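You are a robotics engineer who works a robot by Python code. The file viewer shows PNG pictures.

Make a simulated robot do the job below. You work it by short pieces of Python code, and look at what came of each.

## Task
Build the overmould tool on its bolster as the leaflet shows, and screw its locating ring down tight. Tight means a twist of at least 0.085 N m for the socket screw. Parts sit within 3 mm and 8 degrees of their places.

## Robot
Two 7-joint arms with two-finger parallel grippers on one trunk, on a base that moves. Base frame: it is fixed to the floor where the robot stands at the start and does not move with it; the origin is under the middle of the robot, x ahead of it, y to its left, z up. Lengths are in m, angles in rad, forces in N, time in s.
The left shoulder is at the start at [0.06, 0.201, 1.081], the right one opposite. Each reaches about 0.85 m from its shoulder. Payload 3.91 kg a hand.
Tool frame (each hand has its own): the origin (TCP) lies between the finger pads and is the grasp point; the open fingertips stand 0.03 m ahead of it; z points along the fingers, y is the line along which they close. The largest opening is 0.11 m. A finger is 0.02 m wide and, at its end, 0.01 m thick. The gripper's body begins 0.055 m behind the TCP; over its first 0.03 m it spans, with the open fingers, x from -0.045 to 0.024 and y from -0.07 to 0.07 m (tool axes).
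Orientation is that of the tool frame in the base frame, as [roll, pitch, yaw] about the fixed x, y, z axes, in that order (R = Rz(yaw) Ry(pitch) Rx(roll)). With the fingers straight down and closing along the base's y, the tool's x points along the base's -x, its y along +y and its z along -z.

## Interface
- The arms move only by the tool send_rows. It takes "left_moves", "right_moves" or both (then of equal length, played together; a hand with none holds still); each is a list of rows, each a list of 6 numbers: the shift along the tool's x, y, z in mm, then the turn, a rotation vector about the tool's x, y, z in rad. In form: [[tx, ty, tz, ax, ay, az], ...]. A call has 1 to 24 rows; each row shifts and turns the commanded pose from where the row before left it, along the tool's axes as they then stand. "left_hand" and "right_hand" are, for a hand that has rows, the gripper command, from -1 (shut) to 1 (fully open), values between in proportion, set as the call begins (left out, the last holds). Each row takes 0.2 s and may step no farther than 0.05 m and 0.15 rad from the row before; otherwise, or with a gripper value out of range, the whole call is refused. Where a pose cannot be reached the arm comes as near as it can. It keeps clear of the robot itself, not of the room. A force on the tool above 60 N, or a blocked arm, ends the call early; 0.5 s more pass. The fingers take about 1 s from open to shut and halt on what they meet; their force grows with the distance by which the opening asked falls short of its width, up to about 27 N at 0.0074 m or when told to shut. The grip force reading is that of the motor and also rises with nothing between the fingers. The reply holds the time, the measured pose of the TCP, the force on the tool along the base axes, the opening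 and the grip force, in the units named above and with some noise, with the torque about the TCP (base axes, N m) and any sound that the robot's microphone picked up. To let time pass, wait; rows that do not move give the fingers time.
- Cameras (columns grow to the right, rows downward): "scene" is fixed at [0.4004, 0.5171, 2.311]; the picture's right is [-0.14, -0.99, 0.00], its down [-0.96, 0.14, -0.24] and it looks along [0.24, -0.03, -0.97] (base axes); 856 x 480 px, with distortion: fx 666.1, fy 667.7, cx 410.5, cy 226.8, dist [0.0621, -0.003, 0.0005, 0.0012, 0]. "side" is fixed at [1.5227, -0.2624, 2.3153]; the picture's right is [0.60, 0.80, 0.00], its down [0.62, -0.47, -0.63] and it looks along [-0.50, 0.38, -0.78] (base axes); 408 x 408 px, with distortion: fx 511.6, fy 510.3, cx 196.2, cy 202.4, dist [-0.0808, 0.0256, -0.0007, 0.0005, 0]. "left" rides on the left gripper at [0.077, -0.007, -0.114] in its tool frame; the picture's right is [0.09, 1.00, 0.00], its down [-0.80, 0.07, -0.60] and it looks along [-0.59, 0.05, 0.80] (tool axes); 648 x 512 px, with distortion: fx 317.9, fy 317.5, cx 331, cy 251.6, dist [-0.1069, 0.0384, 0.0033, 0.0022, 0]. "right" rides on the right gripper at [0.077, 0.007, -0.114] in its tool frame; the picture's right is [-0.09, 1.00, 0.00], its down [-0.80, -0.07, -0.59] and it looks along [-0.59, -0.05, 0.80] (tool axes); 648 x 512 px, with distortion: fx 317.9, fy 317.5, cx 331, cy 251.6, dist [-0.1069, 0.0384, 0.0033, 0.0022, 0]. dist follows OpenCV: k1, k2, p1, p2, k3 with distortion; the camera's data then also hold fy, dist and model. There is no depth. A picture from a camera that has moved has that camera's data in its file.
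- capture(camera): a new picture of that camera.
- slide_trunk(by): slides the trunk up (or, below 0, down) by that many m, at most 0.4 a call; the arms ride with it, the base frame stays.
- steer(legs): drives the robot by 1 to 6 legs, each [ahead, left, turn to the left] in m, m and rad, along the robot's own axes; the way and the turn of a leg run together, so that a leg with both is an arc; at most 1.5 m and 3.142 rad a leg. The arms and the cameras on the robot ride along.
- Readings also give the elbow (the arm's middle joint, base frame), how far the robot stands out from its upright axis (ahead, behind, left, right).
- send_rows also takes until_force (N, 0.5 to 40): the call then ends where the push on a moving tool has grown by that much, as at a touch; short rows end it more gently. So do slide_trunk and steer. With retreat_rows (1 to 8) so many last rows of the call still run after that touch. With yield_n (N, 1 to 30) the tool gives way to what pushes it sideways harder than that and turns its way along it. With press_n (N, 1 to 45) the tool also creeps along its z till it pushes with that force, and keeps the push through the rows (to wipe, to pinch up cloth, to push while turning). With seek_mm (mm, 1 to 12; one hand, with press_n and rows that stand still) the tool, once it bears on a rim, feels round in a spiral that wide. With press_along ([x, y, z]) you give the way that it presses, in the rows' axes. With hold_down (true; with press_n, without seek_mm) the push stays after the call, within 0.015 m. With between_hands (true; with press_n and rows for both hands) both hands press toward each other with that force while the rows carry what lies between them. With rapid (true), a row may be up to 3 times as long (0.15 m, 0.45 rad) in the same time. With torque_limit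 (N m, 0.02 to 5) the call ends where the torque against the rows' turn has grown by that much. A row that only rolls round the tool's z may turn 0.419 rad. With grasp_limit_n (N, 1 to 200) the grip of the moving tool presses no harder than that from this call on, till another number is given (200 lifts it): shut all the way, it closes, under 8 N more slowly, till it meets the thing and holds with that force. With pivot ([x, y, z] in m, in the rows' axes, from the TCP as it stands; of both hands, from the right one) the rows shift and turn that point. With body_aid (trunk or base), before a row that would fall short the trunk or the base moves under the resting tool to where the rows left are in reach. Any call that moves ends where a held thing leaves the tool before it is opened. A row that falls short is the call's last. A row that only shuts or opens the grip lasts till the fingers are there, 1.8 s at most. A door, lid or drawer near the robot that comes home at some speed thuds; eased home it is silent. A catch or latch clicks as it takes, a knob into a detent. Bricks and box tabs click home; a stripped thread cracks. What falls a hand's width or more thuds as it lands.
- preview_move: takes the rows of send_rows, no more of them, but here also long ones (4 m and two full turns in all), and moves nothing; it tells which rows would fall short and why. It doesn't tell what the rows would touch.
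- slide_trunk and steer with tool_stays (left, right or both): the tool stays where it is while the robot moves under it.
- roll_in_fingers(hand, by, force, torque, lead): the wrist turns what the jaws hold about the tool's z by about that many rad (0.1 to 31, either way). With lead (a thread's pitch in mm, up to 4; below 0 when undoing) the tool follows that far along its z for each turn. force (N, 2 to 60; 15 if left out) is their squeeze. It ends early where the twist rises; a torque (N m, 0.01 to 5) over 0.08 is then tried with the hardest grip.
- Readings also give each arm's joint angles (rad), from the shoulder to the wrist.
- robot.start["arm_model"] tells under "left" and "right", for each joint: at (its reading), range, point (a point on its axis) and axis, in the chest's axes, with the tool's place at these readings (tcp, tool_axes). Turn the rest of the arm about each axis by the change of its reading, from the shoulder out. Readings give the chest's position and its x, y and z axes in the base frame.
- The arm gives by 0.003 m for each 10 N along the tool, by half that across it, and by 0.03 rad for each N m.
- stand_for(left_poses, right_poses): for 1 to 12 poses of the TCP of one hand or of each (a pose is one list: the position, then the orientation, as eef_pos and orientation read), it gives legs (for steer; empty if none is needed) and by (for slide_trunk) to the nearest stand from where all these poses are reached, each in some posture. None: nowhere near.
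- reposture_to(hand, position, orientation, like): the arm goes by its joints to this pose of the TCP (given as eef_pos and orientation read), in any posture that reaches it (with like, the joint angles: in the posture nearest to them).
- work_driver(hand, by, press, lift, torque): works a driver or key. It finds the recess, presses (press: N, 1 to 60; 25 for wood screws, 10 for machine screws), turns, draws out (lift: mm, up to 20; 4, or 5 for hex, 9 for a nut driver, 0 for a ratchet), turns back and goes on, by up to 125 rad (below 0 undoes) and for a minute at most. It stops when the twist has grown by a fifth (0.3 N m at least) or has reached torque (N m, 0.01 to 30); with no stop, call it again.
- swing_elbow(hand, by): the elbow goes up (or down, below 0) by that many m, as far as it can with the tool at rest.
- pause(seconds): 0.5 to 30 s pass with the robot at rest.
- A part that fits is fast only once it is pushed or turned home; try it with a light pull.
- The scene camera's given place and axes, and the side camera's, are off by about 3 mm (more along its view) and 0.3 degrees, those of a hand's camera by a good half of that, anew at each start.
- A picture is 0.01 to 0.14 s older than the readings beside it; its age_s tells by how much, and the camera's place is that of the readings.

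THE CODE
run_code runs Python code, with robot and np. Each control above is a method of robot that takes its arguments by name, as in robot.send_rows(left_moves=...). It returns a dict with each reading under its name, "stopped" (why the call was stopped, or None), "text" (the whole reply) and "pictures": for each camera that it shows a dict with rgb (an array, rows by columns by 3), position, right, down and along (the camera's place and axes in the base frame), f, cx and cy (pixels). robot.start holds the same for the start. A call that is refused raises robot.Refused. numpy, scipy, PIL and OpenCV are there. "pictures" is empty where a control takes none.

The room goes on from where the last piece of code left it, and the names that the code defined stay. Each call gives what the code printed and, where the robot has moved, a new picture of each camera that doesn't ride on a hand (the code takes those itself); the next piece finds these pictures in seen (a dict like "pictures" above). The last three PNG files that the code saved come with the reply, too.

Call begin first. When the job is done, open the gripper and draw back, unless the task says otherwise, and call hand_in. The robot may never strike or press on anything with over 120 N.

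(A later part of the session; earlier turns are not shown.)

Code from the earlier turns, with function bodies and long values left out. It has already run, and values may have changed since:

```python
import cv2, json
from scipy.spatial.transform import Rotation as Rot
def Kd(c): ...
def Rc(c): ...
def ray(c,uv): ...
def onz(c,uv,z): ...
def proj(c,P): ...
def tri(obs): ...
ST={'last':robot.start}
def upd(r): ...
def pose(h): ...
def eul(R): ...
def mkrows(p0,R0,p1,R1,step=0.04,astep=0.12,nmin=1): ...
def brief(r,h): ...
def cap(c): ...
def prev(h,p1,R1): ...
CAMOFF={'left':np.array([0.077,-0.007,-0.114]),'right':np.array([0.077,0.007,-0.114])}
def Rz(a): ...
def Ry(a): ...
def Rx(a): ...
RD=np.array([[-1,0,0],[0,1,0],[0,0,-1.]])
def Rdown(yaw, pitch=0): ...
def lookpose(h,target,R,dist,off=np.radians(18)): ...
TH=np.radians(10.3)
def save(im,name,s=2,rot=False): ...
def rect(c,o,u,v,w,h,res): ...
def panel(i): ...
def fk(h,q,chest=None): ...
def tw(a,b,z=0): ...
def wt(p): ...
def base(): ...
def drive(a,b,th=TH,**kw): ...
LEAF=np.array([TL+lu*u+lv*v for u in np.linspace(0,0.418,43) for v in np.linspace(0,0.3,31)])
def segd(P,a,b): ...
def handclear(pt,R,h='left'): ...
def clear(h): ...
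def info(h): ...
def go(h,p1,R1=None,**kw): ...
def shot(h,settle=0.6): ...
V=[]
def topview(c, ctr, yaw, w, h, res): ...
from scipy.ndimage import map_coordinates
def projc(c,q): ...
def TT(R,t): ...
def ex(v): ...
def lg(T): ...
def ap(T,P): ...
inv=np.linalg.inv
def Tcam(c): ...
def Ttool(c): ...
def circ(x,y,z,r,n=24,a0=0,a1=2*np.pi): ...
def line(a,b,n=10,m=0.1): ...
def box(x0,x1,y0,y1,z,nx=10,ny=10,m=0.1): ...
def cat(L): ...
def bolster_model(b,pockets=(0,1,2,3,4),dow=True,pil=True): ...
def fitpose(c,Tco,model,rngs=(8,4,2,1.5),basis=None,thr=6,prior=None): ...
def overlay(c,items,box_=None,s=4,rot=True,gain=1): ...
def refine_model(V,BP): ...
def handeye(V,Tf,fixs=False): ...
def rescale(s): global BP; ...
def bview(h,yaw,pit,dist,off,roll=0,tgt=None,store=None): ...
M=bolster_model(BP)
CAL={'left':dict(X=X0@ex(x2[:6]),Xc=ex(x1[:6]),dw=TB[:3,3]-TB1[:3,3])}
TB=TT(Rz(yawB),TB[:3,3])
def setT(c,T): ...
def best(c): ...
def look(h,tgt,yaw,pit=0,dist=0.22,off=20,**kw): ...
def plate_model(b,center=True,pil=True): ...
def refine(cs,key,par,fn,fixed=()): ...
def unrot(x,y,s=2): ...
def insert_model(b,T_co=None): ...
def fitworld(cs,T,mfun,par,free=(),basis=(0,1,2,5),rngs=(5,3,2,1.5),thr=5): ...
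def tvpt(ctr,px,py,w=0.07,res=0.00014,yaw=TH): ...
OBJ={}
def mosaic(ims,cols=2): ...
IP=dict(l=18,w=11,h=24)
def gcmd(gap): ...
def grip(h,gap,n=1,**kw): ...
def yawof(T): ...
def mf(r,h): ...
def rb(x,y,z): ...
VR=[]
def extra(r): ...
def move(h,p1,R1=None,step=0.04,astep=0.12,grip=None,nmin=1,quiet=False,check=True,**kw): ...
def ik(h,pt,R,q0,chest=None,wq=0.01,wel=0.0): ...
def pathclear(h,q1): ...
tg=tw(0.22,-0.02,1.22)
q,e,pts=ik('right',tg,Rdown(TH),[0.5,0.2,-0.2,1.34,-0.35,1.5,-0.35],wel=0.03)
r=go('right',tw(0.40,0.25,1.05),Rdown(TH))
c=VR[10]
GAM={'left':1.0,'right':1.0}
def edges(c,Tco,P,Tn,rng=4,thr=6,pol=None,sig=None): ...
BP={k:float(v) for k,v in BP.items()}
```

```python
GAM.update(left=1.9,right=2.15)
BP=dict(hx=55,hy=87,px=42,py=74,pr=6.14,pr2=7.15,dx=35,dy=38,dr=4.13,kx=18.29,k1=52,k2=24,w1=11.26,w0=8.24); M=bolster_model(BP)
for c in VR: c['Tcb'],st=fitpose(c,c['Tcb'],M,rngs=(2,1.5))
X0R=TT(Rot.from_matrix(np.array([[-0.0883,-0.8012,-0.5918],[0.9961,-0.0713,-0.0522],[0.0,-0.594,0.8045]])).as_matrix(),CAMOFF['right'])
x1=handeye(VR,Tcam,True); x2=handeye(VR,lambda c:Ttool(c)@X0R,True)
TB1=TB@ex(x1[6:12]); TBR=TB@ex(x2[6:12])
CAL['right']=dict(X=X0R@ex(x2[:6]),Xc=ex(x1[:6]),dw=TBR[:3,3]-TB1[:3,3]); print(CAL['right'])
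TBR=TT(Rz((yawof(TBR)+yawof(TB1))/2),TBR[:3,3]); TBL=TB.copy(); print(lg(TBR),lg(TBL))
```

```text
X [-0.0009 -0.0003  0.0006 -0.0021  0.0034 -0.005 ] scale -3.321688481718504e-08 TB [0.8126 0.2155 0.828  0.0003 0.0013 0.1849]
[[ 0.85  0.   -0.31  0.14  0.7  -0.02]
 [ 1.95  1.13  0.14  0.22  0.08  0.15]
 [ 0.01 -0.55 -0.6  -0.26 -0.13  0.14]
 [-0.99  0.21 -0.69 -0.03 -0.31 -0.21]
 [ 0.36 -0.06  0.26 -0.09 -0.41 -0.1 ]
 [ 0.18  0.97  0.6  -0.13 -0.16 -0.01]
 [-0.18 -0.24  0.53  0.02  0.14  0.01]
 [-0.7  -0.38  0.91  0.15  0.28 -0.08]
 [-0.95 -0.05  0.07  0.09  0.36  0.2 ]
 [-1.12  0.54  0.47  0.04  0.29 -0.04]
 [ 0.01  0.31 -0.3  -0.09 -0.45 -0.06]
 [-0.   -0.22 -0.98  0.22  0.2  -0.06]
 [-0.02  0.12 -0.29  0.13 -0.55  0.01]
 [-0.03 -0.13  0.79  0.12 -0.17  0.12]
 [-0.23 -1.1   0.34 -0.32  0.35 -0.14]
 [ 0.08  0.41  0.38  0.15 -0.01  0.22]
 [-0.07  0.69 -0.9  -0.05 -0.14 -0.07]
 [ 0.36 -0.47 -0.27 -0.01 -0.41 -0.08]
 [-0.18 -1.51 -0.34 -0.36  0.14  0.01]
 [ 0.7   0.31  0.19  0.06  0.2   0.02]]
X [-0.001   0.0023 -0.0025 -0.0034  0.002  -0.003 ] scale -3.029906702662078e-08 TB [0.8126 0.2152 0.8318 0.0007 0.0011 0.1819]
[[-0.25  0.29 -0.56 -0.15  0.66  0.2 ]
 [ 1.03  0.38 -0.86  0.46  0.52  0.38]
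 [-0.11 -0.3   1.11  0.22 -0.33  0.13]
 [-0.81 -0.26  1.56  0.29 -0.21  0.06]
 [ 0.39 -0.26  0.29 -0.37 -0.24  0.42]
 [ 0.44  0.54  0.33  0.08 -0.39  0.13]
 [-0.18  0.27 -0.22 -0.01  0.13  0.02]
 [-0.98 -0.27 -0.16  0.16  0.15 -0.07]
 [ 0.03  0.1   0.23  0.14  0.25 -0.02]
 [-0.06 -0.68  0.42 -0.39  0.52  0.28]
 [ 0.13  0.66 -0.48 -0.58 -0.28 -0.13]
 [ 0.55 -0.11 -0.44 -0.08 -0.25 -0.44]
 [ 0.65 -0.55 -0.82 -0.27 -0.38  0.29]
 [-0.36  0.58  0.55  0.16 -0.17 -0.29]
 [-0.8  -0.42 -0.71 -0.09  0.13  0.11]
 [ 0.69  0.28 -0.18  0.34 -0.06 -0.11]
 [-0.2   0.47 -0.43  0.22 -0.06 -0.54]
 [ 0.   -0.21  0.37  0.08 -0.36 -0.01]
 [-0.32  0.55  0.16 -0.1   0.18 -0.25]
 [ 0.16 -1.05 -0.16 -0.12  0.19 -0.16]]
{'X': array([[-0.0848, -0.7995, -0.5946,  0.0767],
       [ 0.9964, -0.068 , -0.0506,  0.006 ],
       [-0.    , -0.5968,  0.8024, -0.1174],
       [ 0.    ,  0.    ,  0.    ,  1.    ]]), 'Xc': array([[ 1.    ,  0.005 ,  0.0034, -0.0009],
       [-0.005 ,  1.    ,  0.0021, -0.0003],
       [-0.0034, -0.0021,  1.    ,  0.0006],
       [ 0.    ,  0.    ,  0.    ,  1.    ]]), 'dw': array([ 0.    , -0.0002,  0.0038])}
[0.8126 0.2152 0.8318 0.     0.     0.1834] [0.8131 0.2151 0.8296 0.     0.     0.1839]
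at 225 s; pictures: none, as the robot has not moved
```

```python
def rel(h,d,rv=(0,0,0),n=1,still=0,quiet=True,R=None,**kw):
    # d (m) and rv in base axes
    R=pose(h)[1] if R is None else R
    row=(R.T@np.array(d,float)/n*1000).tolist()+(R.T@np.array(rv,float)/n).tolist()
    r=upd(robot.send_rows(**{h+'_moves':[row]*n+[[0]*6]*still},**kw)); extra(r)
    if not quiet: brief(r,h)
    return r
def bfit(h,Mm=None,settle=0.6,rngs=(4,2,1.5),T=None):
    c=best(shot(h,settle)); c['Tcb'],st=fitpose(c,inv(c['T'])@(TBR if T is None else T),Mm or M,rngs=rngs); c['st']=st
    c['Tbt']=inv(c['Tcb'])@inv(CAL[h]['X'])   # tool in the bolster's frame
    return c
def tiltof(T): # tool orientation -> small tilt (about x,y of frame) and heading
    hd=np.arctan2(-T[1,0],-T[0,0]); e=Rot.from_matrix(T[:3,:3]@Rdown(hd).T).as_rotvec(); return np.array([e[0],e[1],hd])
yB=yawof(TBR); R=Rdown(yB-np.pi/2)
r=go('right',ap(TBR,[0.036,0,0.08]),R,grip=-1); r=move('right',ap(TBR,[0.036,0,0.038]),R,step=0.02)
c=bfit('right'); print(c['st'],c['Tbt'][:3,3]*1000,tiltof(c['Tbt']))
for d in [(0.3,0,0),(0.3,0,0),(0,0.3,0),(0,0.3,0),(-0.3,0,0),(-0.3,0,0),(0,-0.3,0),(0,-0.3,0),(0,0,-1),(0,0,-1)]:
    rel('right',TBR[:3,:3]@np.array(d)/1000); c=bfit('right'); print(d,c['st'],c['Tbt'][:3,3]*1000,tiltof(c['Tbt']),ap(inv(TBR),c['tp'])*1000)
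r=rel('right',[0,0,-0.011],n=22,until_force=2,quiet=False)
for i in range(3):
    r=upd(robot.pause(seconds=1.5)); c=bfit('right',settle=0); print(mf(r,'right'),c['st'],c['Tbt'][:3,3]*1000,tiltof(c['Tbt']),ap(inv(TBR),c['tp'])*1000)
    if i<2: rel('right',[0,0,-0.0005])
save(overlay(c,[(c['Tcb'],M[0])],(150,0,520,300),s=3),'a.png',1)
r=rel('right',[0,0,0.02],n=2)
```

```text
right t 227.8 pos [0.848, 0.2233, 0.9107] ori [-3.14, 0.0, 1.758] F [0.1, 0.2, -0.6] T [-0.04, 0.0, -0.01] gap 0.0001 gf 20.2  
right t 228.9 pos [0.8479, 0.2209, 0.8682] ori [-3.141, 0.0, 1.753] F [1.0, 1.0, 0.3] T [-0.01, -0.01, 0.0] gap 0.0001 gf 20.5  
(315, 308, 0.067) [35.9928  0.3932 38.0432] [ 0.002   0.0016 -1.5717]
(0.3, 0, 0) (314, 308, 0.065) [35.9941  0.3808 38.04  ] [ 0.0021  0.0017 -1.5718] [35.7641 -0.7815 36.585 ]
(0.3, 0, 0) (318, 305, 0.068) [36.8592  0.9104 37.385 ] [ 0.0013  0.0009 -1.5716] [37.4729  1.851  37.985 ]
(0, 0.3, 0) (317, 304, 0.066) [36.3172  1.478  38.2295] [ 0.0011  0.0007 -1.5716] [36.2018  1.5783 38.285 ]
(0, 0.3, 0) (315, 304, 0.06) [36.334   1.4674 38.1317] [ 0.0012  0.001  -1.5715] [36.2018  1.5783 38.285 ]
(-0.3, 0, 0) (314, 301, 0.063) [36.3418  1.46   38.1323] [ 0.0013  0.0012 -1.5715] [36.2018  1.5783 38.285 ]
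(-0.3, 0, 0) (315, 310, 0.058) [36.0038  1.3239 38.4657] [ 0.0012  0.0012 -1.5715] [35.8704  1.4363 38.585 ]
(0, -0.3, 0) (312, 309, 0.056) [36.0006  1.3238 38.4299] [ 0.0011  0.0013 -1.5715] [35.8704  1.4363 38.585 ]
(0, -0.3, 0) (314, 311, 0.06) [35.9899  1.3248 38.4599] [ 0.0011  0.001  -1.5715] [35.8704  1.4363 38.585 ]
(0, 0, -1) (316, 300, 0.067) [36.2185  0.7123 37.0398] [ 0.0017  0.0013 -1.5716] [36.3144  0.5403 36.885 ]
(0, 0, -1) (317, 306, 0.071) [35.8218  0.5743 36.372 ] [ 0.0014  0.001  -1.5715] [35.9718 -0.2098 35.185 ]
  >> stopped in row 22 (right hand): the force on the tool changed by as much as was asked; the commanded pose now lies on the row's line, as far along as the tool got
right t 244.4 pos [0.847, 0.223, 0.8605] ori [-3.141, 0.0, 1.753] F [-0.8, -0.3, -0.3] T [-0.01, 0.0, -0.01] gap 0.0001 gf 20.1 STOP stopped in row 22 (right hand): the force on the tool changed by as much as was asked; the commanded pose now lies on the row's line, as far along as the tool got
[ 0.21  0.15 -0.14] (307, 296, 0.062) [35.408   0.9337 28.6145] [ 0.0013  0.0003 -1.5716] [35.4588  1.411  28.885 ]
[-1.35  0.36  1.66] (308, 299, 0.06) [35.7092  0.6336 28.2672] [ 0.0016  0.0014 -1.5715] [35.6991  1.0613 28.585 ]
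[-2.69  0.61  4.53] (307, 299, 0.062) [35.7316  0.6172 28.2625] [ 0.0019  0.002  -1.5714] [35.6991  1.0613 28.585 ]
at 251 s; pictures: scene, side, a.png
```

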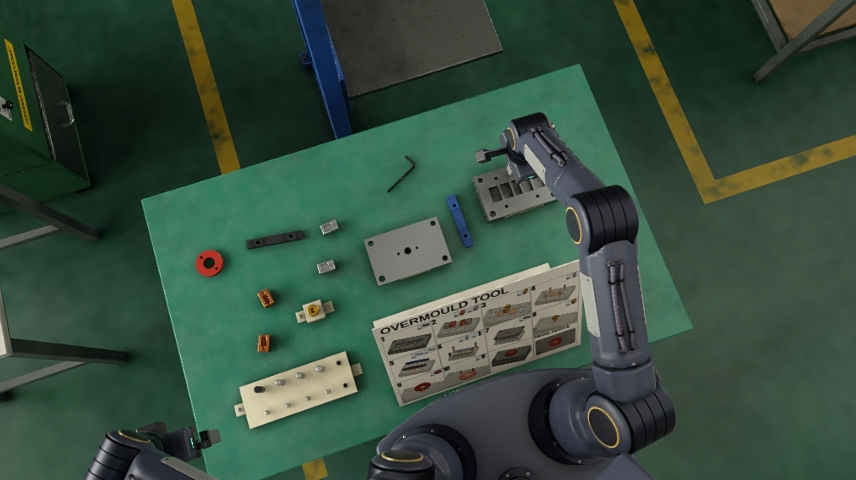

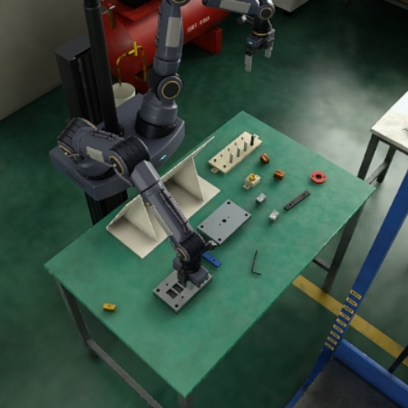

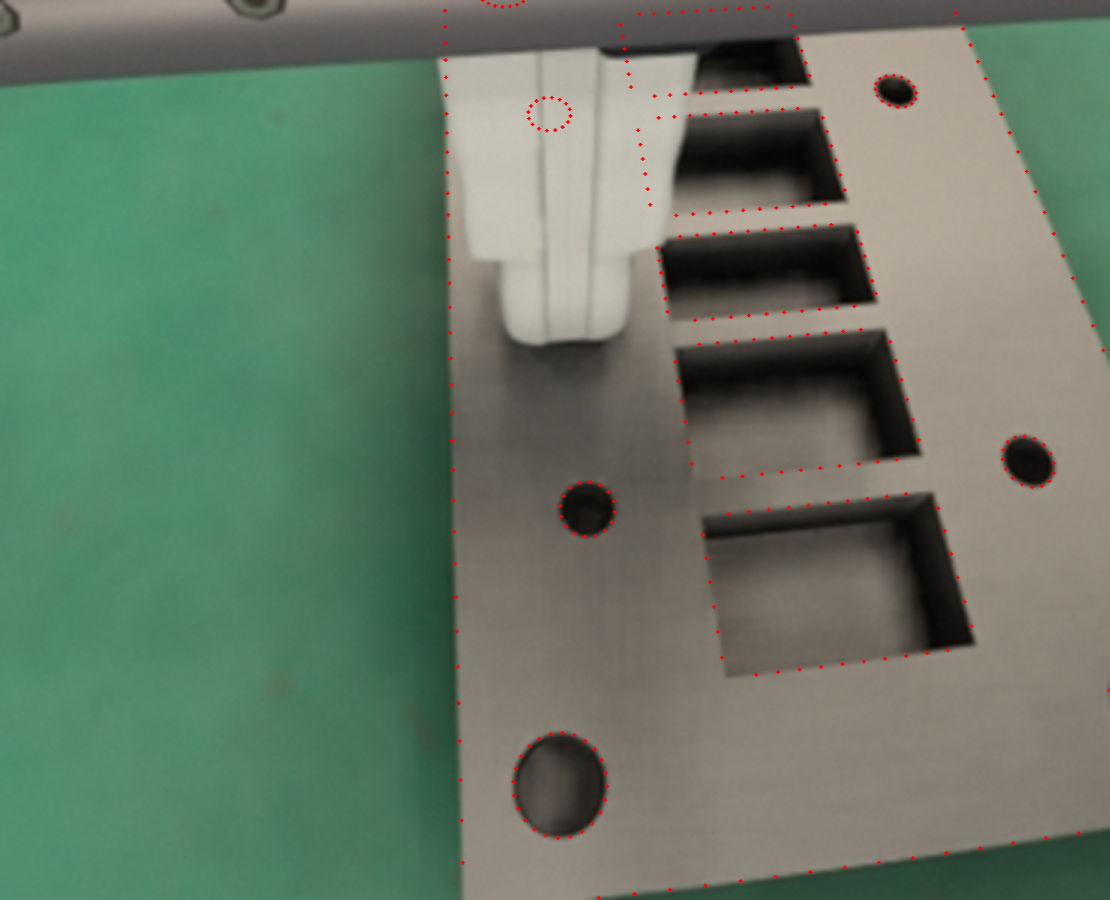

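```python
CAL['right']['X'][2,3]+=0.0017; TBR[2,3]-=0.0017; CAL['right']['dw'][2]-=0.0017
H='right'
def wrap(a): return (a+np.pi)%(2*np.pi)-np.pi
def gohd(h,p1,hd,pit=0,**kw):
    # go with an explicit heading (table-relative, unwrapped in -pi..pi), never through the back
    p0,R0=pose(h); h0=wrap(np.arctan2(-R0[1,0],-R0[0,0])-TH)
    if abs(hd-h0)>2.8: go(h,(p0+np.array(p1))/2,Rdown(TH+(hd+h0)/2,pit),quiet=True,**kw)
    return go(h,p1,Rdown(TH+hd,pit),quiet=True,**kw)
r=gohd(H,tw(0.40,0.28,0.99),-np.pi/2,grip=gcmd(0.06)); r=gohd(H,tw(0.40,0.40,0.99),0); info(H)
r=drive(-0.15,0.70); info(H)
def hover_insert(n,hd,par=None,hgt=0.05):
    T=OBJ[n]; r=gohd(H,T[:3,3]+[0,0,0.03+hgt],hd); c=best(shot(H))
    OBJ[n],q=fitworld([c],T,insert_model,par or IP,(),basis=(0,1,5)); info(H)
    save(overlay(c,[(inv(c['T'])@OBJ[n],insert_model(par or IP,inv(c['T'])@OBJ[n])[0])],(200,40,460,260),s=4),'a.png',1); return c
c=hover_insert('steel1',wrap(yawof(OBJ['steel1'])-np.pi/2-TH))
```

```text
right q [-0.237, 0.888, -0.014, 1.356, -0.387, 1.018, 0.457] elbow(t) [0.1627 0.2844 1.3643] tcp(t) [0.4021 0.4    0.9906] trunk 0.006 clear [0.174 0.169 0.1  ]
base [-0.1501  0.6926] hd 0.0032 stop None t 257.2 trunk [-0.584, 0.006]
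right q [-0.239, 0.89, -0.016, 1.354, -0.387, 1.021, 0.459] elbow(t) [0.1655 0.477  1.3613] tcp(t) [0.4027 0.5955 0.9901] trunk 0.006 clear [0.173 0.169 0.101]
fit [0.6908 0.6709 0.8245 1.7521] yaw(t) 90.1 {} n 54 good 45 med 0.24
right q [-0.454, 1.164, -0.031, 1.295, -0.38, 0.869, 0.717] elbow(t) [0.1886 0.5754 1.3101] tcp(t) [0.3714 0.7302 0.9048] trunk 0.006 clear [0.144 0.106 0.099]
at 259 s; pictures: scene, side, a.png
```

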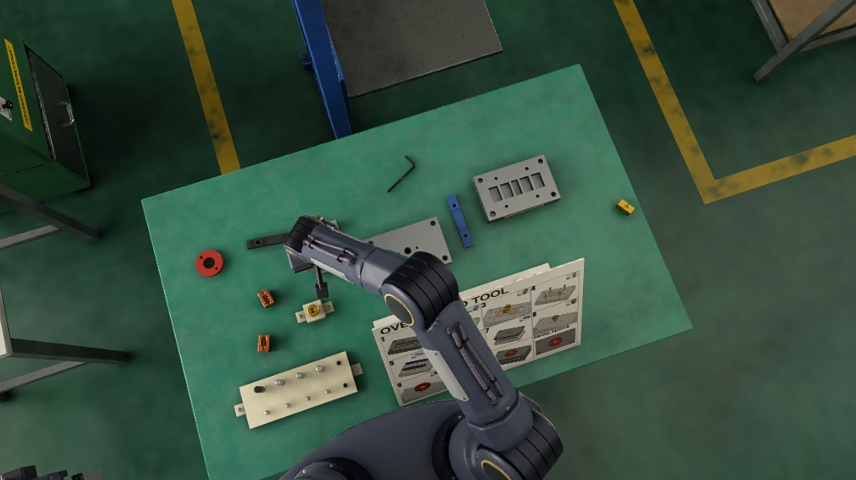

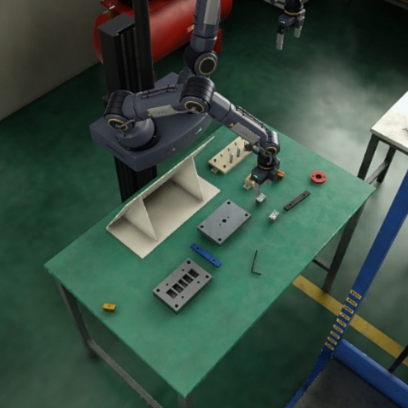

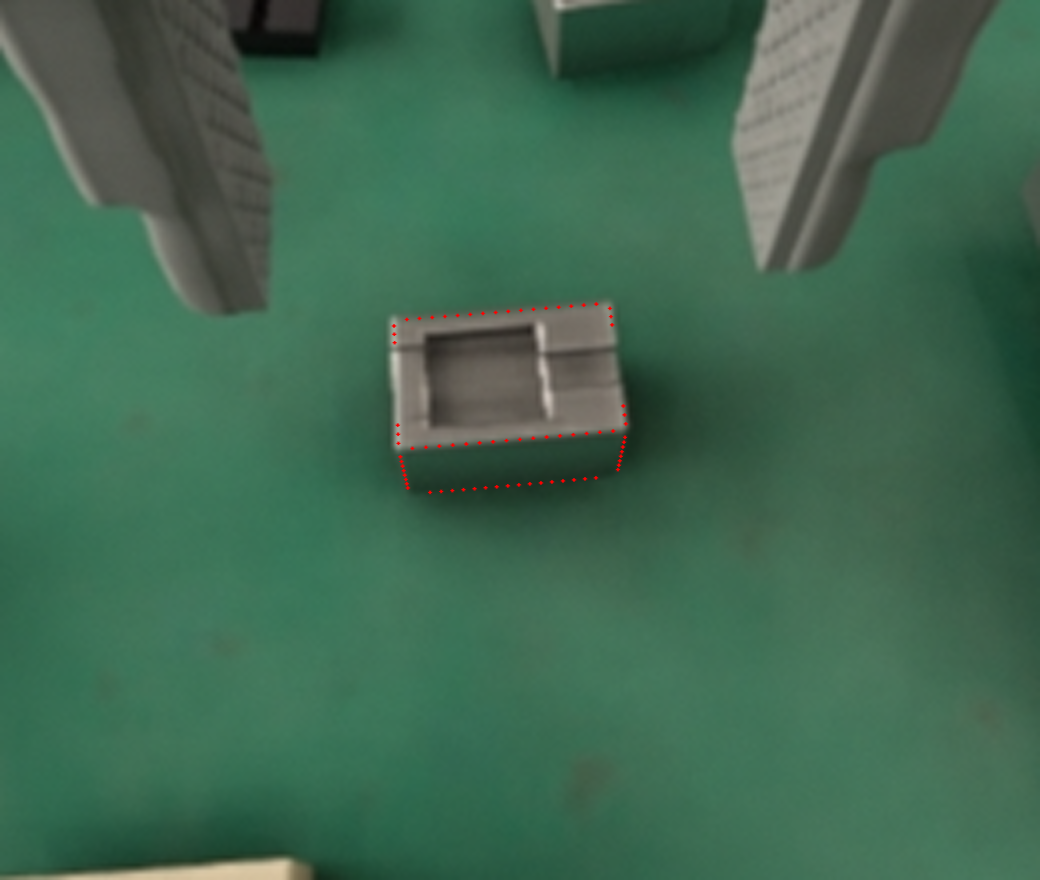

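```python
def toolfit(c,Tto,mfun,par,basis=(0,1,2,5),free=(),rngs=(4,2,1.5),thr=5):
    cc=dict(c); cc['T']=CAL[c['h']]['X']
    return fitworld([cc],Tto,mfun,par,free,basis,rngs,thr)
def insert_held(b,T_co=None):
    l,w,h=b['l']/1000,b['w']/1000,b['h']/1000
    s=np.sign(inv(T_co)[1,3])
    L=[line((-l,s*w,0),(l,s*w,0),20,0.08),line((-l,-s*w,0),(l,-s*w,0),14,0.15),line((-l,s*w,-h),(l,s*w,-h),24,0.05)]
    for sx in (-1,1): L.append(line((sx*l,s*w,-0.009),(sx*l,s*w,-h),10,0.1))
    P,Tn=cat(L); return P,Tn,np.zeros(len(P))
def pick_insert(n,hd,par=None,depth=0.009):
    par=par or IP; T=OBJ[n]; pg=T[:3,3]+[0,0,0.03-depth]; R=Rdown(TH+hd)
    r=move(H,pg+[0,0,0.012],R,step=0.02,quiet=True); c=best(shot(H,0.5))
    T,q=fitworld([c],T,insert_model,par,(),basis=(0,1,5)); e=T[:3,3]-c['Tt'][:3,3]; print('offset mm',e*1000)
    r=rel(H,[e[0],e[1],pg[2]-c['Tt'][2,3]],n=4,until_force=5)
    r=grip(H,0); c0=best(shot(H,0.5)); Tto=inv(c0['Tt'])@T; Tto[1,3]=0
    r=rel(H,[0,0,0.07],n=5,quiet=False); c=best(shot(H,0.8))
    print('prior',Tto[:3,3]*1000)
    Tto[:3,:3]=RD.T@Rz(np.pi/2*np.sign(Tto[1,0]))
    T1,q=toolfit(c,Tto,insert_held,par,basis=(0,1,2,3,5)); print('held',T1[:3,3]*1000,lg(inv(Tto)@T1)[3:])
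    Tco=inv(CAL[H]['X'])@T1
    save(overlay(c,[(Tco,insert_held(par,Tco)[0])],(260,110,410,240),s=7),'a.png',1)
    return Tto,T1,c
Tto0,Tto,ch=pick_insert('steel1',wrap(yawof(OBJ['steel1'])-np.pi/2-TH))
```

```text
fit [0.6911 0.6716 0.8245 1.7494] yaw(t) 89.9 {} n 58 good 45 med 0.17
offset mm [  0.6434  -1.5755 -32.1002]
right t 263.1 pos [0.6903, 0.6711, 0.8469] ori [-3.141, -0.002, -2.956] F [0.2, -0.1, -0.6] T [0.0, -0.03, 0.02] gap 0.0355 gf 27.7  
right t 265.0 pos [0.6915, 0.6699, 0.9173] ori [-3.141, -0.002, -2.956] F [-0.8, 0.4, -0.9] T [0.03, -0.02, 0.01] gap 0.0355 gf 26.8  
prior [-1.4268  0.     22.179 ]
fit [-0.0005 -0.0002  0.0215  0.0027] yaw(t) 79.9 {} n 78 good 72 med 0.13
held [-0.5421 -0.2081 21.4792] [ 0.0024 -0.     -0.0031]
at 266 s; pictures: scene, side, a.png
```

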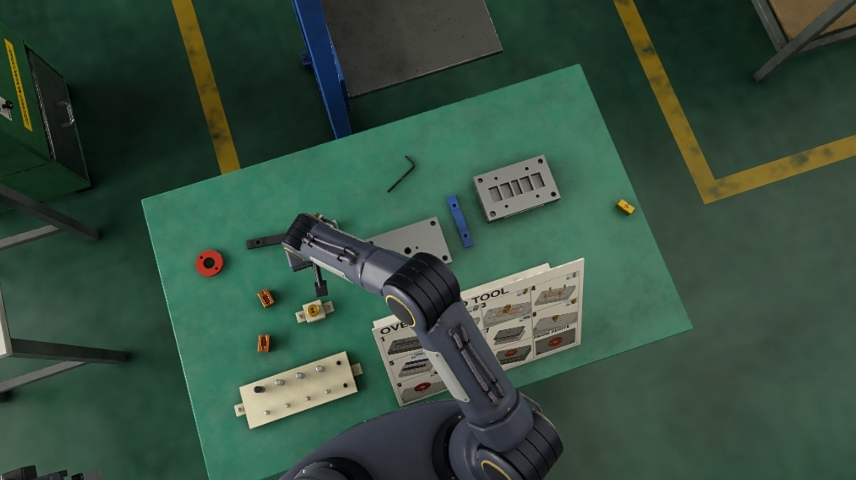

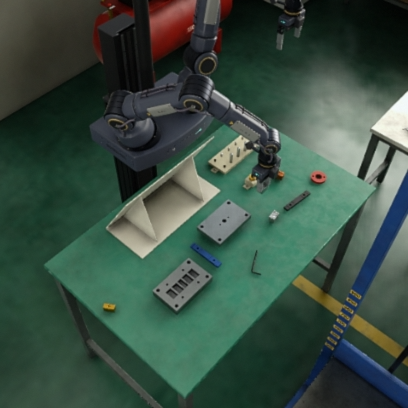

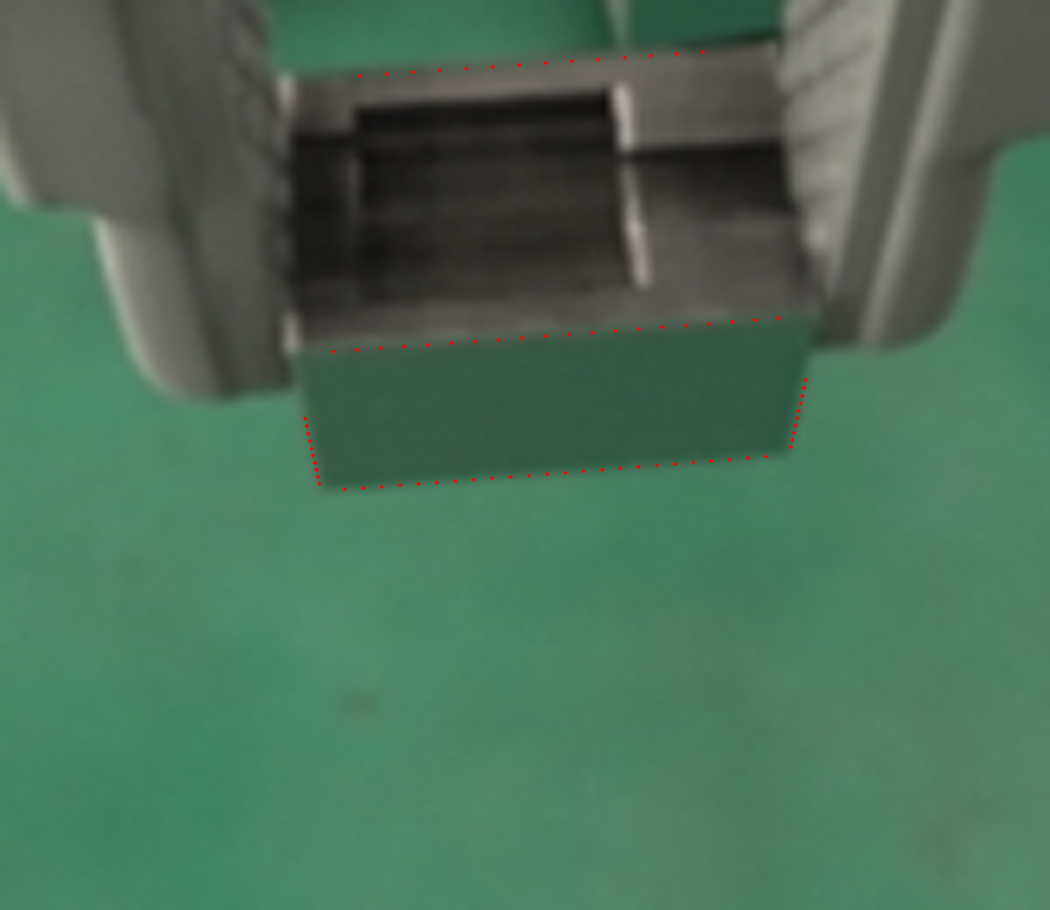

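```python
def to_bolster(hd=-np.pi/2,b0=0.5,z=0.99):
    p0,R0=pose(H); h0=wrap(np.arctan2(-R0[1,0],-R0[0,0])-TH); t=wt(p0)
    r=gohd(H,tw(max(t[0],0.36),t[1],z),h0)
    r=gohd(H,tw(0.41,wt(base()[0])[1]-0.12,z),hd)
    r=drive(-0.15,b0); info(H)
def errof(c,Tto,Tgoal,pt):
    # error of the object's point pt (object frame) and of its rotation, bolster frame
    Tbo=c['Tbt']@Tto
    return ap(Tbo,pt)-ap(Tgoal,pt), Rot.from_matrix(Tbo[:3,:3]@Tgoal[:3,:3].T).as_rotvec()
def rows_world(R,moves):
    rows=[]
    for d,rv in moves:
        rows.append((R.T@np.array(d,float)*1000).tolist()+(R.T@np.array(rv,float)).tolist()); R=Rot.from_rotvec(rv).as_matrix()@R
    return rows
def hop(d,rv=(0,0,0),up=0.005,h=None):
    h=h or H; Z=np.zeros(3); d=np.array(d,float); rv=np.array(rv,float)
    lat=np.r_[d[:2],0]; dn=up-d[2] if d[2]<0 else up; u=up+max(d[2],0)
    n=max(3,int(np.ceil(dn/0.004)))
    mv=[([0,0,u],Z),(lat,rv),(Z,Z)]+[([0,0,-dn/n],Z)]*n
    r=upd(robot.send_rows(**{h+'_moves':rows_world(pose(h)[1],mv)})); extra(r); return r
def servo(Tto,Tgoal,pt,Mm,tol=0.00015,rtol=0.003,n=7,useyaw=True,ztol=0.0006,Tref=None,gain=1.0,up=0.005,usetilt=True):
    Tref=TBR if Tref is None else Tref
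    for i in range(n):
        c=bfit(H,Mm,T=Tref); e,er=errof(c,Tto,Tgoal,pt)
        if not useyaw: er[2]=0
        if not usetilt: er[:2]=0
        print(i,c['st'],'e mm',(e*1000).round(2),'rot',er.round(4))
        if np.abs(e[:2]).max()<tol and np.abs(er).max()<rtol and abs(e[2])<ztol or i==n-1: break
        if np.abs(e).max()>0.03: raise Exception('big error')
        rv=-er*(np.abs(er)>rtol/2); lever=ap(c['Tbt']@Tto,pt)-c['Tbt'][:3,3]
        d=(-e-np.cross(rv,lever))*(1 if i==0 else gain)
        hop(Tref[:3,:3]@d,Tref[:3,:3]@rv,up=up)
    return c,e
def showheld(c,Tto,mfun,par,Mm,name='a.png',box_=(230,60,440,250),s=5):
    Tco=inv(CAL[H]['X'])@Tto
    save(overlay(c,[(c['Tcb'],Mm[0]),(Tco,mfun(par,Tco)[0])],box_,s=s),name,1)
to_bolster()
PK=[0.052,0.024,0,-0.024,-0.052]
goal=TT(np.eye(3),[0,PK[4],0.024+0.0012]); ptb=np.array([0,0,-0.024])
Tt=TBR@goal@inv(Tto); r=go(H,Tt[:3,3]+[0,0,0.04],Tt[:3,:3]); r=move(H,Tt[:3,3]+[0,0,0.004],Tt[:3,:3],step=0.015)
c,e=servo(Tto,goal,ptb,M)
T1,q=toolfit(c,Tto,insert_held,IP,basis=(0,1,2,3,5)); print(T1[:3,3]*1000,lg(inv(Tto)@T1))
showheld(c,Tto,insert_held,IP,M)
```

```text
base [-0.1533  0.5028] hd 0.0012 stop None t 271.6 trunk [-0.584, 0.006]
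right q [-0.421, 0.915, -0.398, 1.351, -0.035, 0.969, 1.756] elbow(t) [0.1536 0.3362 1.3695] tcp(t) [0.4108 0.3876 0.9907] trunk 0.006 clear [0.181 0.171 0.121]
right t 273.0 pos [0.8212, 0.1599, 0.9154] ori [-3.138, 0.002, 1.754] F [0.2, 0.7, -1.6] T [0.01, 0.07, 0.03] gap 0.0355 gf 27.0  
right t 274.0 pos [0.8217, 0.1665, 0.8811] ori [3.139, 0.005, 1.764] F [0.2, 0.0, -1.1] T [0.04, -0.03, 0.0] gap 0.0355 gf 27.0  
0 (206, 205, 0.065) e mm [0.49 1.39 5.11] rot [-0.0024 -0.0038  0.0061]
1 (196, 192, 0.064) e mm [ 0.65 -0.06 -0.72] rot [ 0.0069 -0.0052 -0.0027]
2 (197, 193, 0.059) e mm [-0.25  0.2  -0.59] rot [ 0.001   0.0078 -0.0028]
3 (208, 200, 0.067) e mm [-0.6  -0.5   1.01] rot [-0.0019 -0.0002  0.0056]
4 (195, 193, 0.06) e mm [0.37 0.56 0.27] rot [-0.0022  0.0013 -0.0028]
5 (197, 192, 0.064) e mm [-0.3   0.28 -0.69] rot [-0.0022  0.0021 -0.0029]
6 (207, 194, 0.071) e mm [ 0.18 -0.29  0.35] rot [ 0.006  -0.0002  0.0054]
fit [-0.0005 -0.      0.022   0.0116] yaw(t) 79.8 {} n 78 good 78 med 0.08
[-0.5114 -0.0139 21.9558] [ 0.0002  0.     -0.0005 -0.0129  0.      0.0012]
at 287 s; pictures: scene, side, a.png
```

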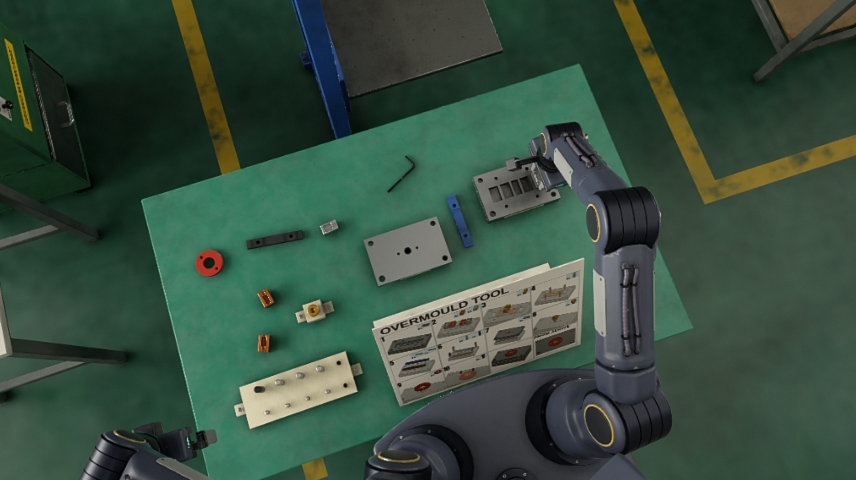

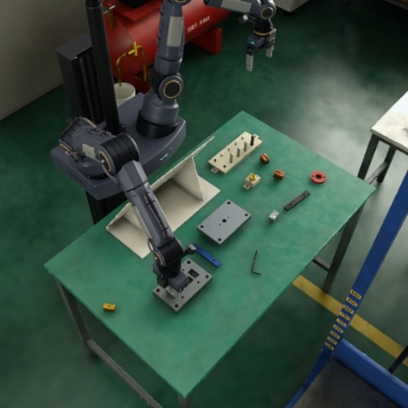

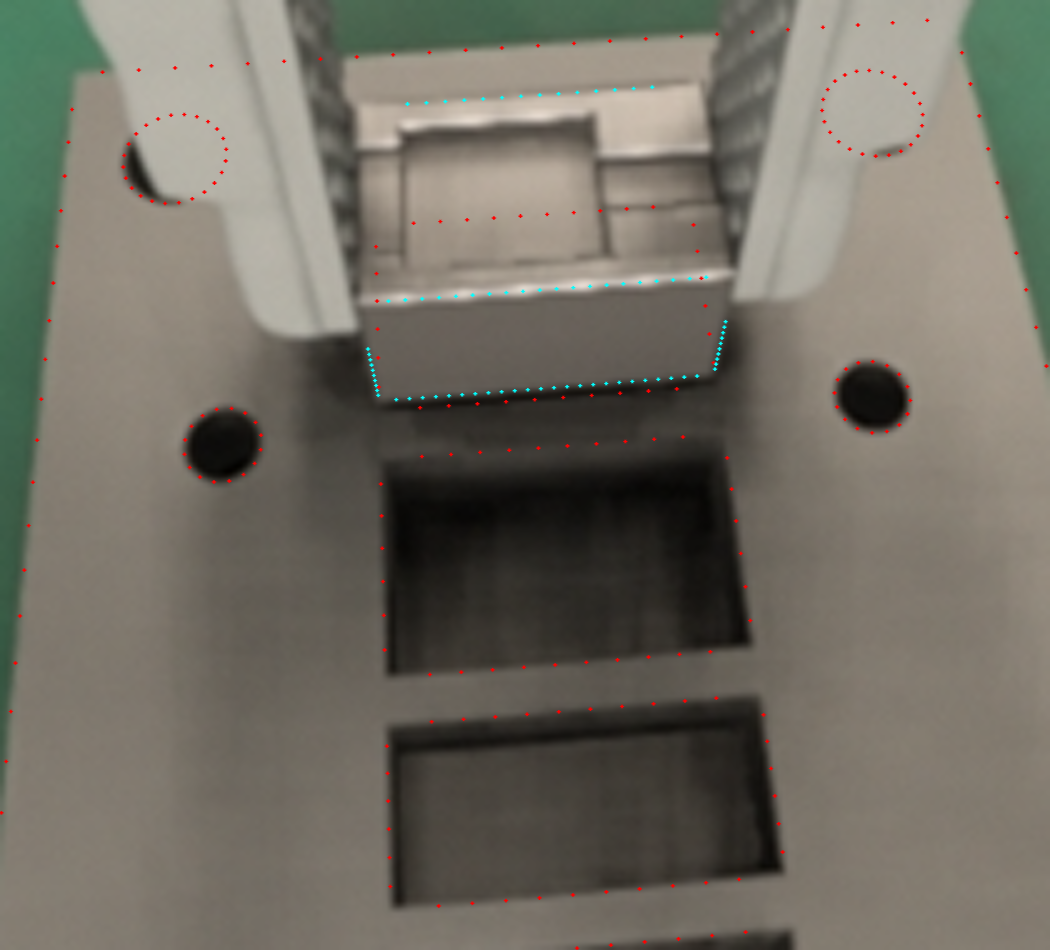

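```python
Tto=Tto@ex(lg(inv(Tto)@T1)/2)
c,e=servo(Tto,goal,ptb,M,tol=0.0002,rtol=0.014,n=6)
r=rel(H,[0,0,-0.006],n=12,until_force=4,quiet=False)
r=upd(robot.pause(seconds=1)); c=bfit(H,M,0); e,er=errof(c,Tto,goal,ptb); print(mf(r,H),e*1000,er)
showheld(c,Tto,insert_held,IP,M)
```

```text
0 (208, 193, 0.067) e mm [ 0.3  -0.43  0.13] rot [-0.0005 -0.0004  0.006 ]
1 (197, 194, 0.061) e mm [-0.42  0.35 -0.49] rot [-0.      0.001   0.0061]
2 (209, 193, 0.065) e mm [ 0.49 -0.35  0.27] rot [-0.0003 -0.0004  0.006 ]
3 (197, 192, 0.06) e mm [ 0.12 -0.25 -0.2 ] rot [ 0.0002 -0.0006  0.0058]
4 (195, 194, 0.048) e mm [-0.15  0.47 -0.21] rot [-0.0003  0.0009  0.0063]
5 (202, 192, 0.068) e mm [-0.03 -0.38 -0.35] rot [-0.0002  0.0003  0.0059]
  >> stopped in row 8 (right hand): the force on the tool changed by as much as was asked; the commanded pose now lies on the row's line, as far along as the tool got
right t 300.2 pos [0.8229, 0.1642, 0.8748] ori [3.14, 0.001, 1.761] F [-0.3, -2.2, -1.5] T [-0.07, 0.0, -0.04] gap 0.0355 gf 26.6 STOP stopped in row 8 (right hand): the force on the tool changed by as much as was asked; the commanded pose now lies on the row's line, as far along as the tool got
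[ 0.33 -1.73 -2.03] [-0.0176 -0.2296 -2.4807] [-0.0032  0.001   0.0048]
at 301 s; pictures: scene, side, a.png
```

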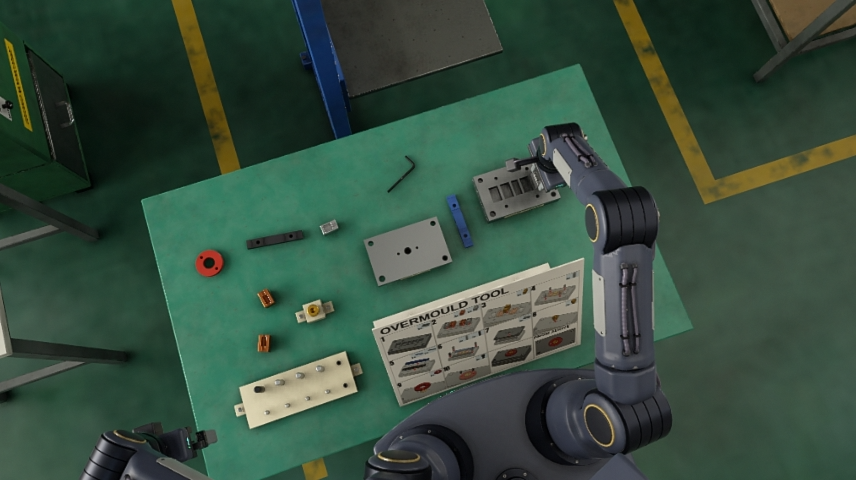

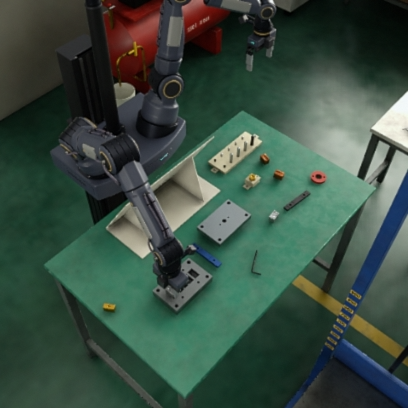

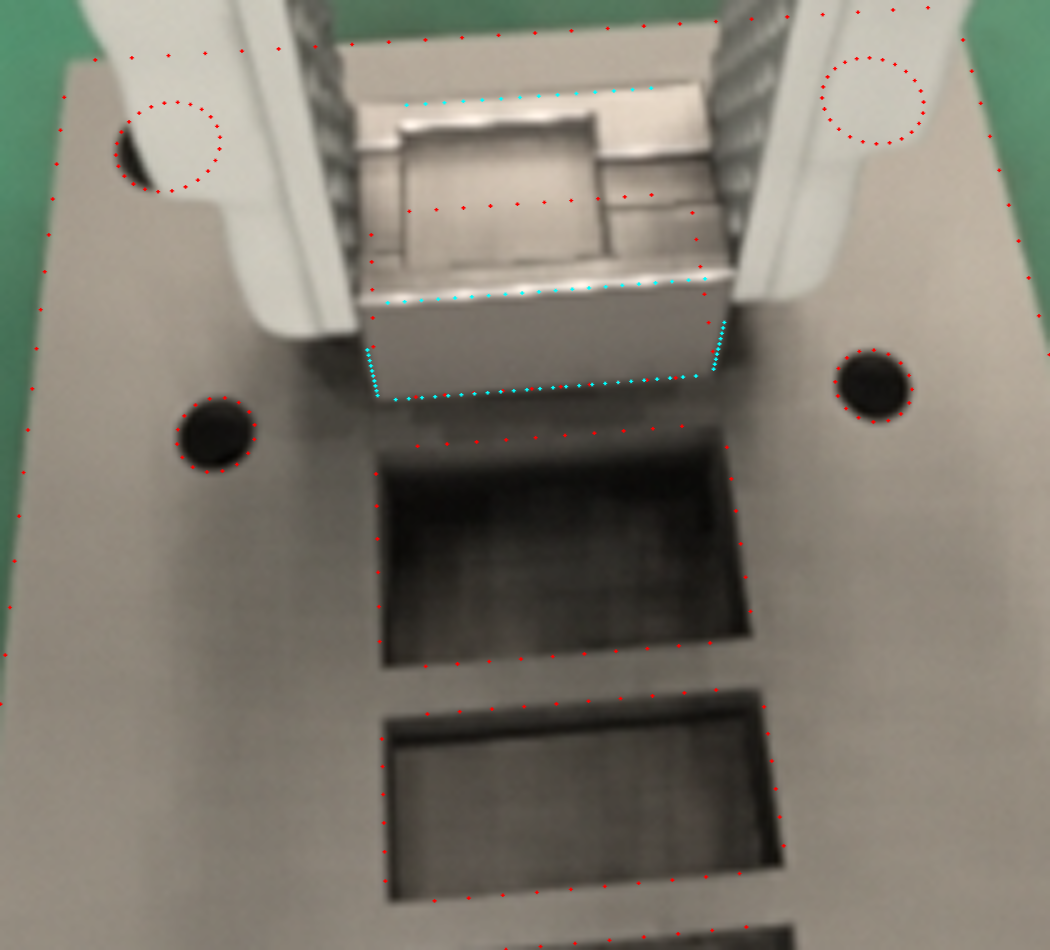

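```python
r=rel(H,[0,-0.0003,-0.0135],n=14,until_force=10,yield_n=2,quiet=False)
r=upd(robot.pause(seconds=1)); c=bfit(H,M,0); e,er=errof(c,Tto,goal,ptb); print(mf(r,H),e*1000,er,'tip height',c['Tbt'][2,3]-0.03)
showheld(c,Tto,insert_held,IP,M)
```

```text
right t 304.4 pos [0.822, 0.1637, 0.8605] ori [-3.141, -0.001, 1.761] F [-1.0, -1.8, -0.1] T [-0.05, 0.05, 0.0] gap 0.0355 gf 26.9  
[-0.25 -1.71 -1.01] [  0.0897  -0.2305 -16.0474] [-0.0021  0.0005  0.0046] tip height 0.0008709487340680527
at 305 s; pictures: scene, side, a.png
```

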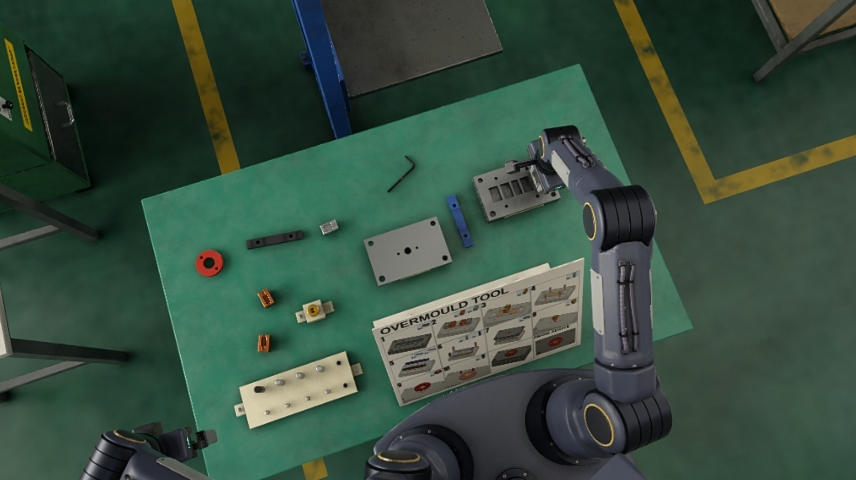

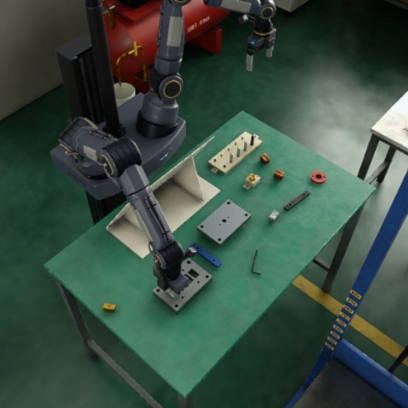

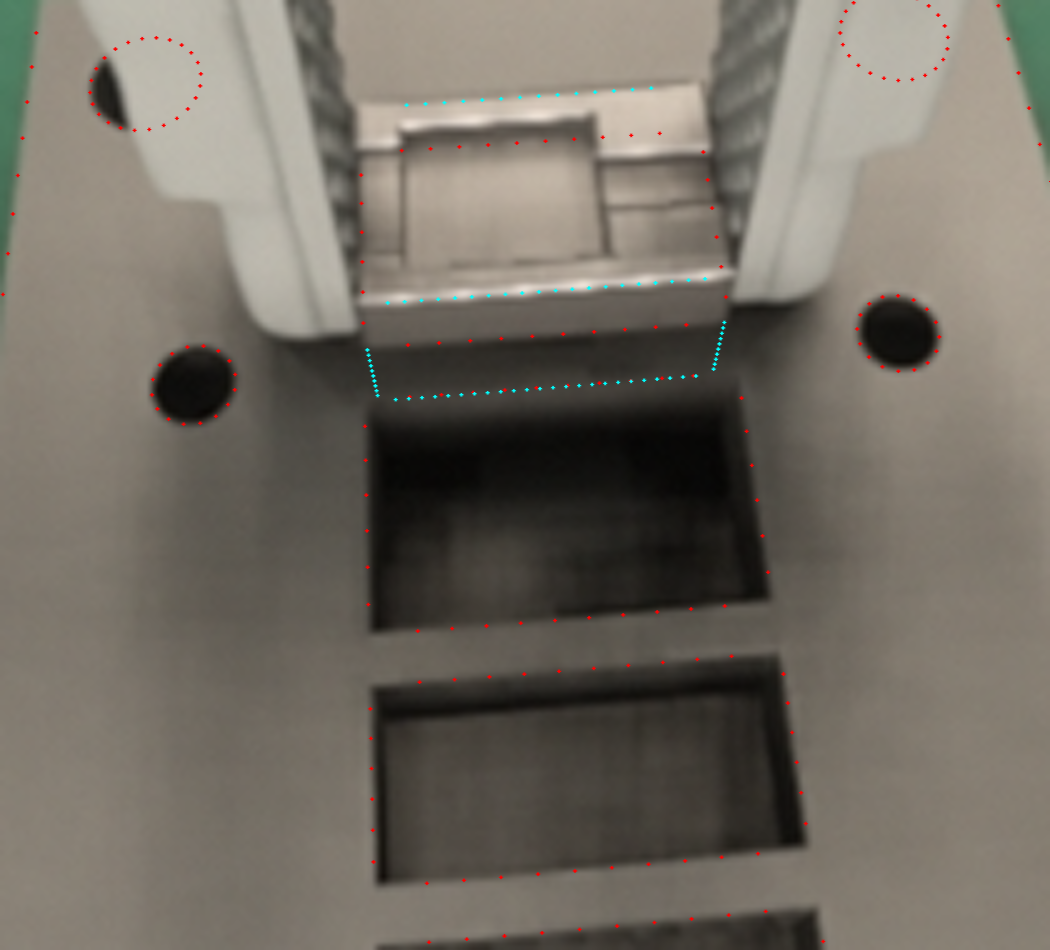

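```python
r=grip(H,0.05); c=bfit(H,M); print(mf(r,H),c['Tbt'][:3,3]*1000)
save(c['rgb'][60:250,230:440][::-1,::-1],'a.png',5)
r=rel(H,[0,0,0.03],n=3); r=grip(H,0)
r=rel(H,[0,0,-0.018],n=3); r=rel(H,[0,0,-0.008],n=12,until_force=3,quiet=False)
r=rel(H,[0,0,-0.0015],n=3,still=4); c=bfit(H,M); print(mf(r,H),'tip',c['Tbt'][:3,3]*1000-[0,0,30],c['st'])
r=rel(H,[0,0,0.05],n=4); r=grip(H,0.06); c=bfit(H,M)
save(c['rgb'][20:260,200:460][::-1,::-1],'b.png',4)
```

```text
right t 306.1 pos [0.8221, 0.165, 0.8607] ori [3.134, 0.003, 1.761] F [0.1, 0.2, 0.0] T [0.0, 0.01, 0.0] gap 0.0505 gf 0.0  
[ 0.14 -1.06 -0.74] [ -0.0161 -50.9112  31.2563]
right t 308.9 pos [0.8224, 0.1651, 0.8908] ori [3.137, 0.001, 1.761] F [0.0, 0.2, 0.3] T [-0.01, 0.0, -0.01] gap 0.0002 gf 16.7  
  >> stopped in row 8 (right hand): the force on the tool changed by as much as was asked; the commanded pose now lies on the row's line, as far along as the tool got
right t 312.1 pos [0.8223, 0.164, 0.8709] ori [3.137, -0.001, 1.759] F [-0.2, 0.1, 0.3] T [-0.03, 0.0, 0.02] gap 0.0002 gf 17.0 STOP stopped in row 8 (right hand): the force on the tool changed by as much as was asked; the commanded pose now lies on the row's line, as far along as the tool got
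[-0.06 -1.71  3.87] tip [  0.6138 -51.581    9.784 ] (242, 234, 0.057)
right t 316.5 pos [0.8225, 0.1648, 0.9193] ori [3.14, 0.001, 1.759] F [0.1, 0.9, 0.5] T [0.04, -0.02, -0.02] gap 0.0601 gf 0.0
at 317 s; pictures: scene, side, a.png, b.png
```

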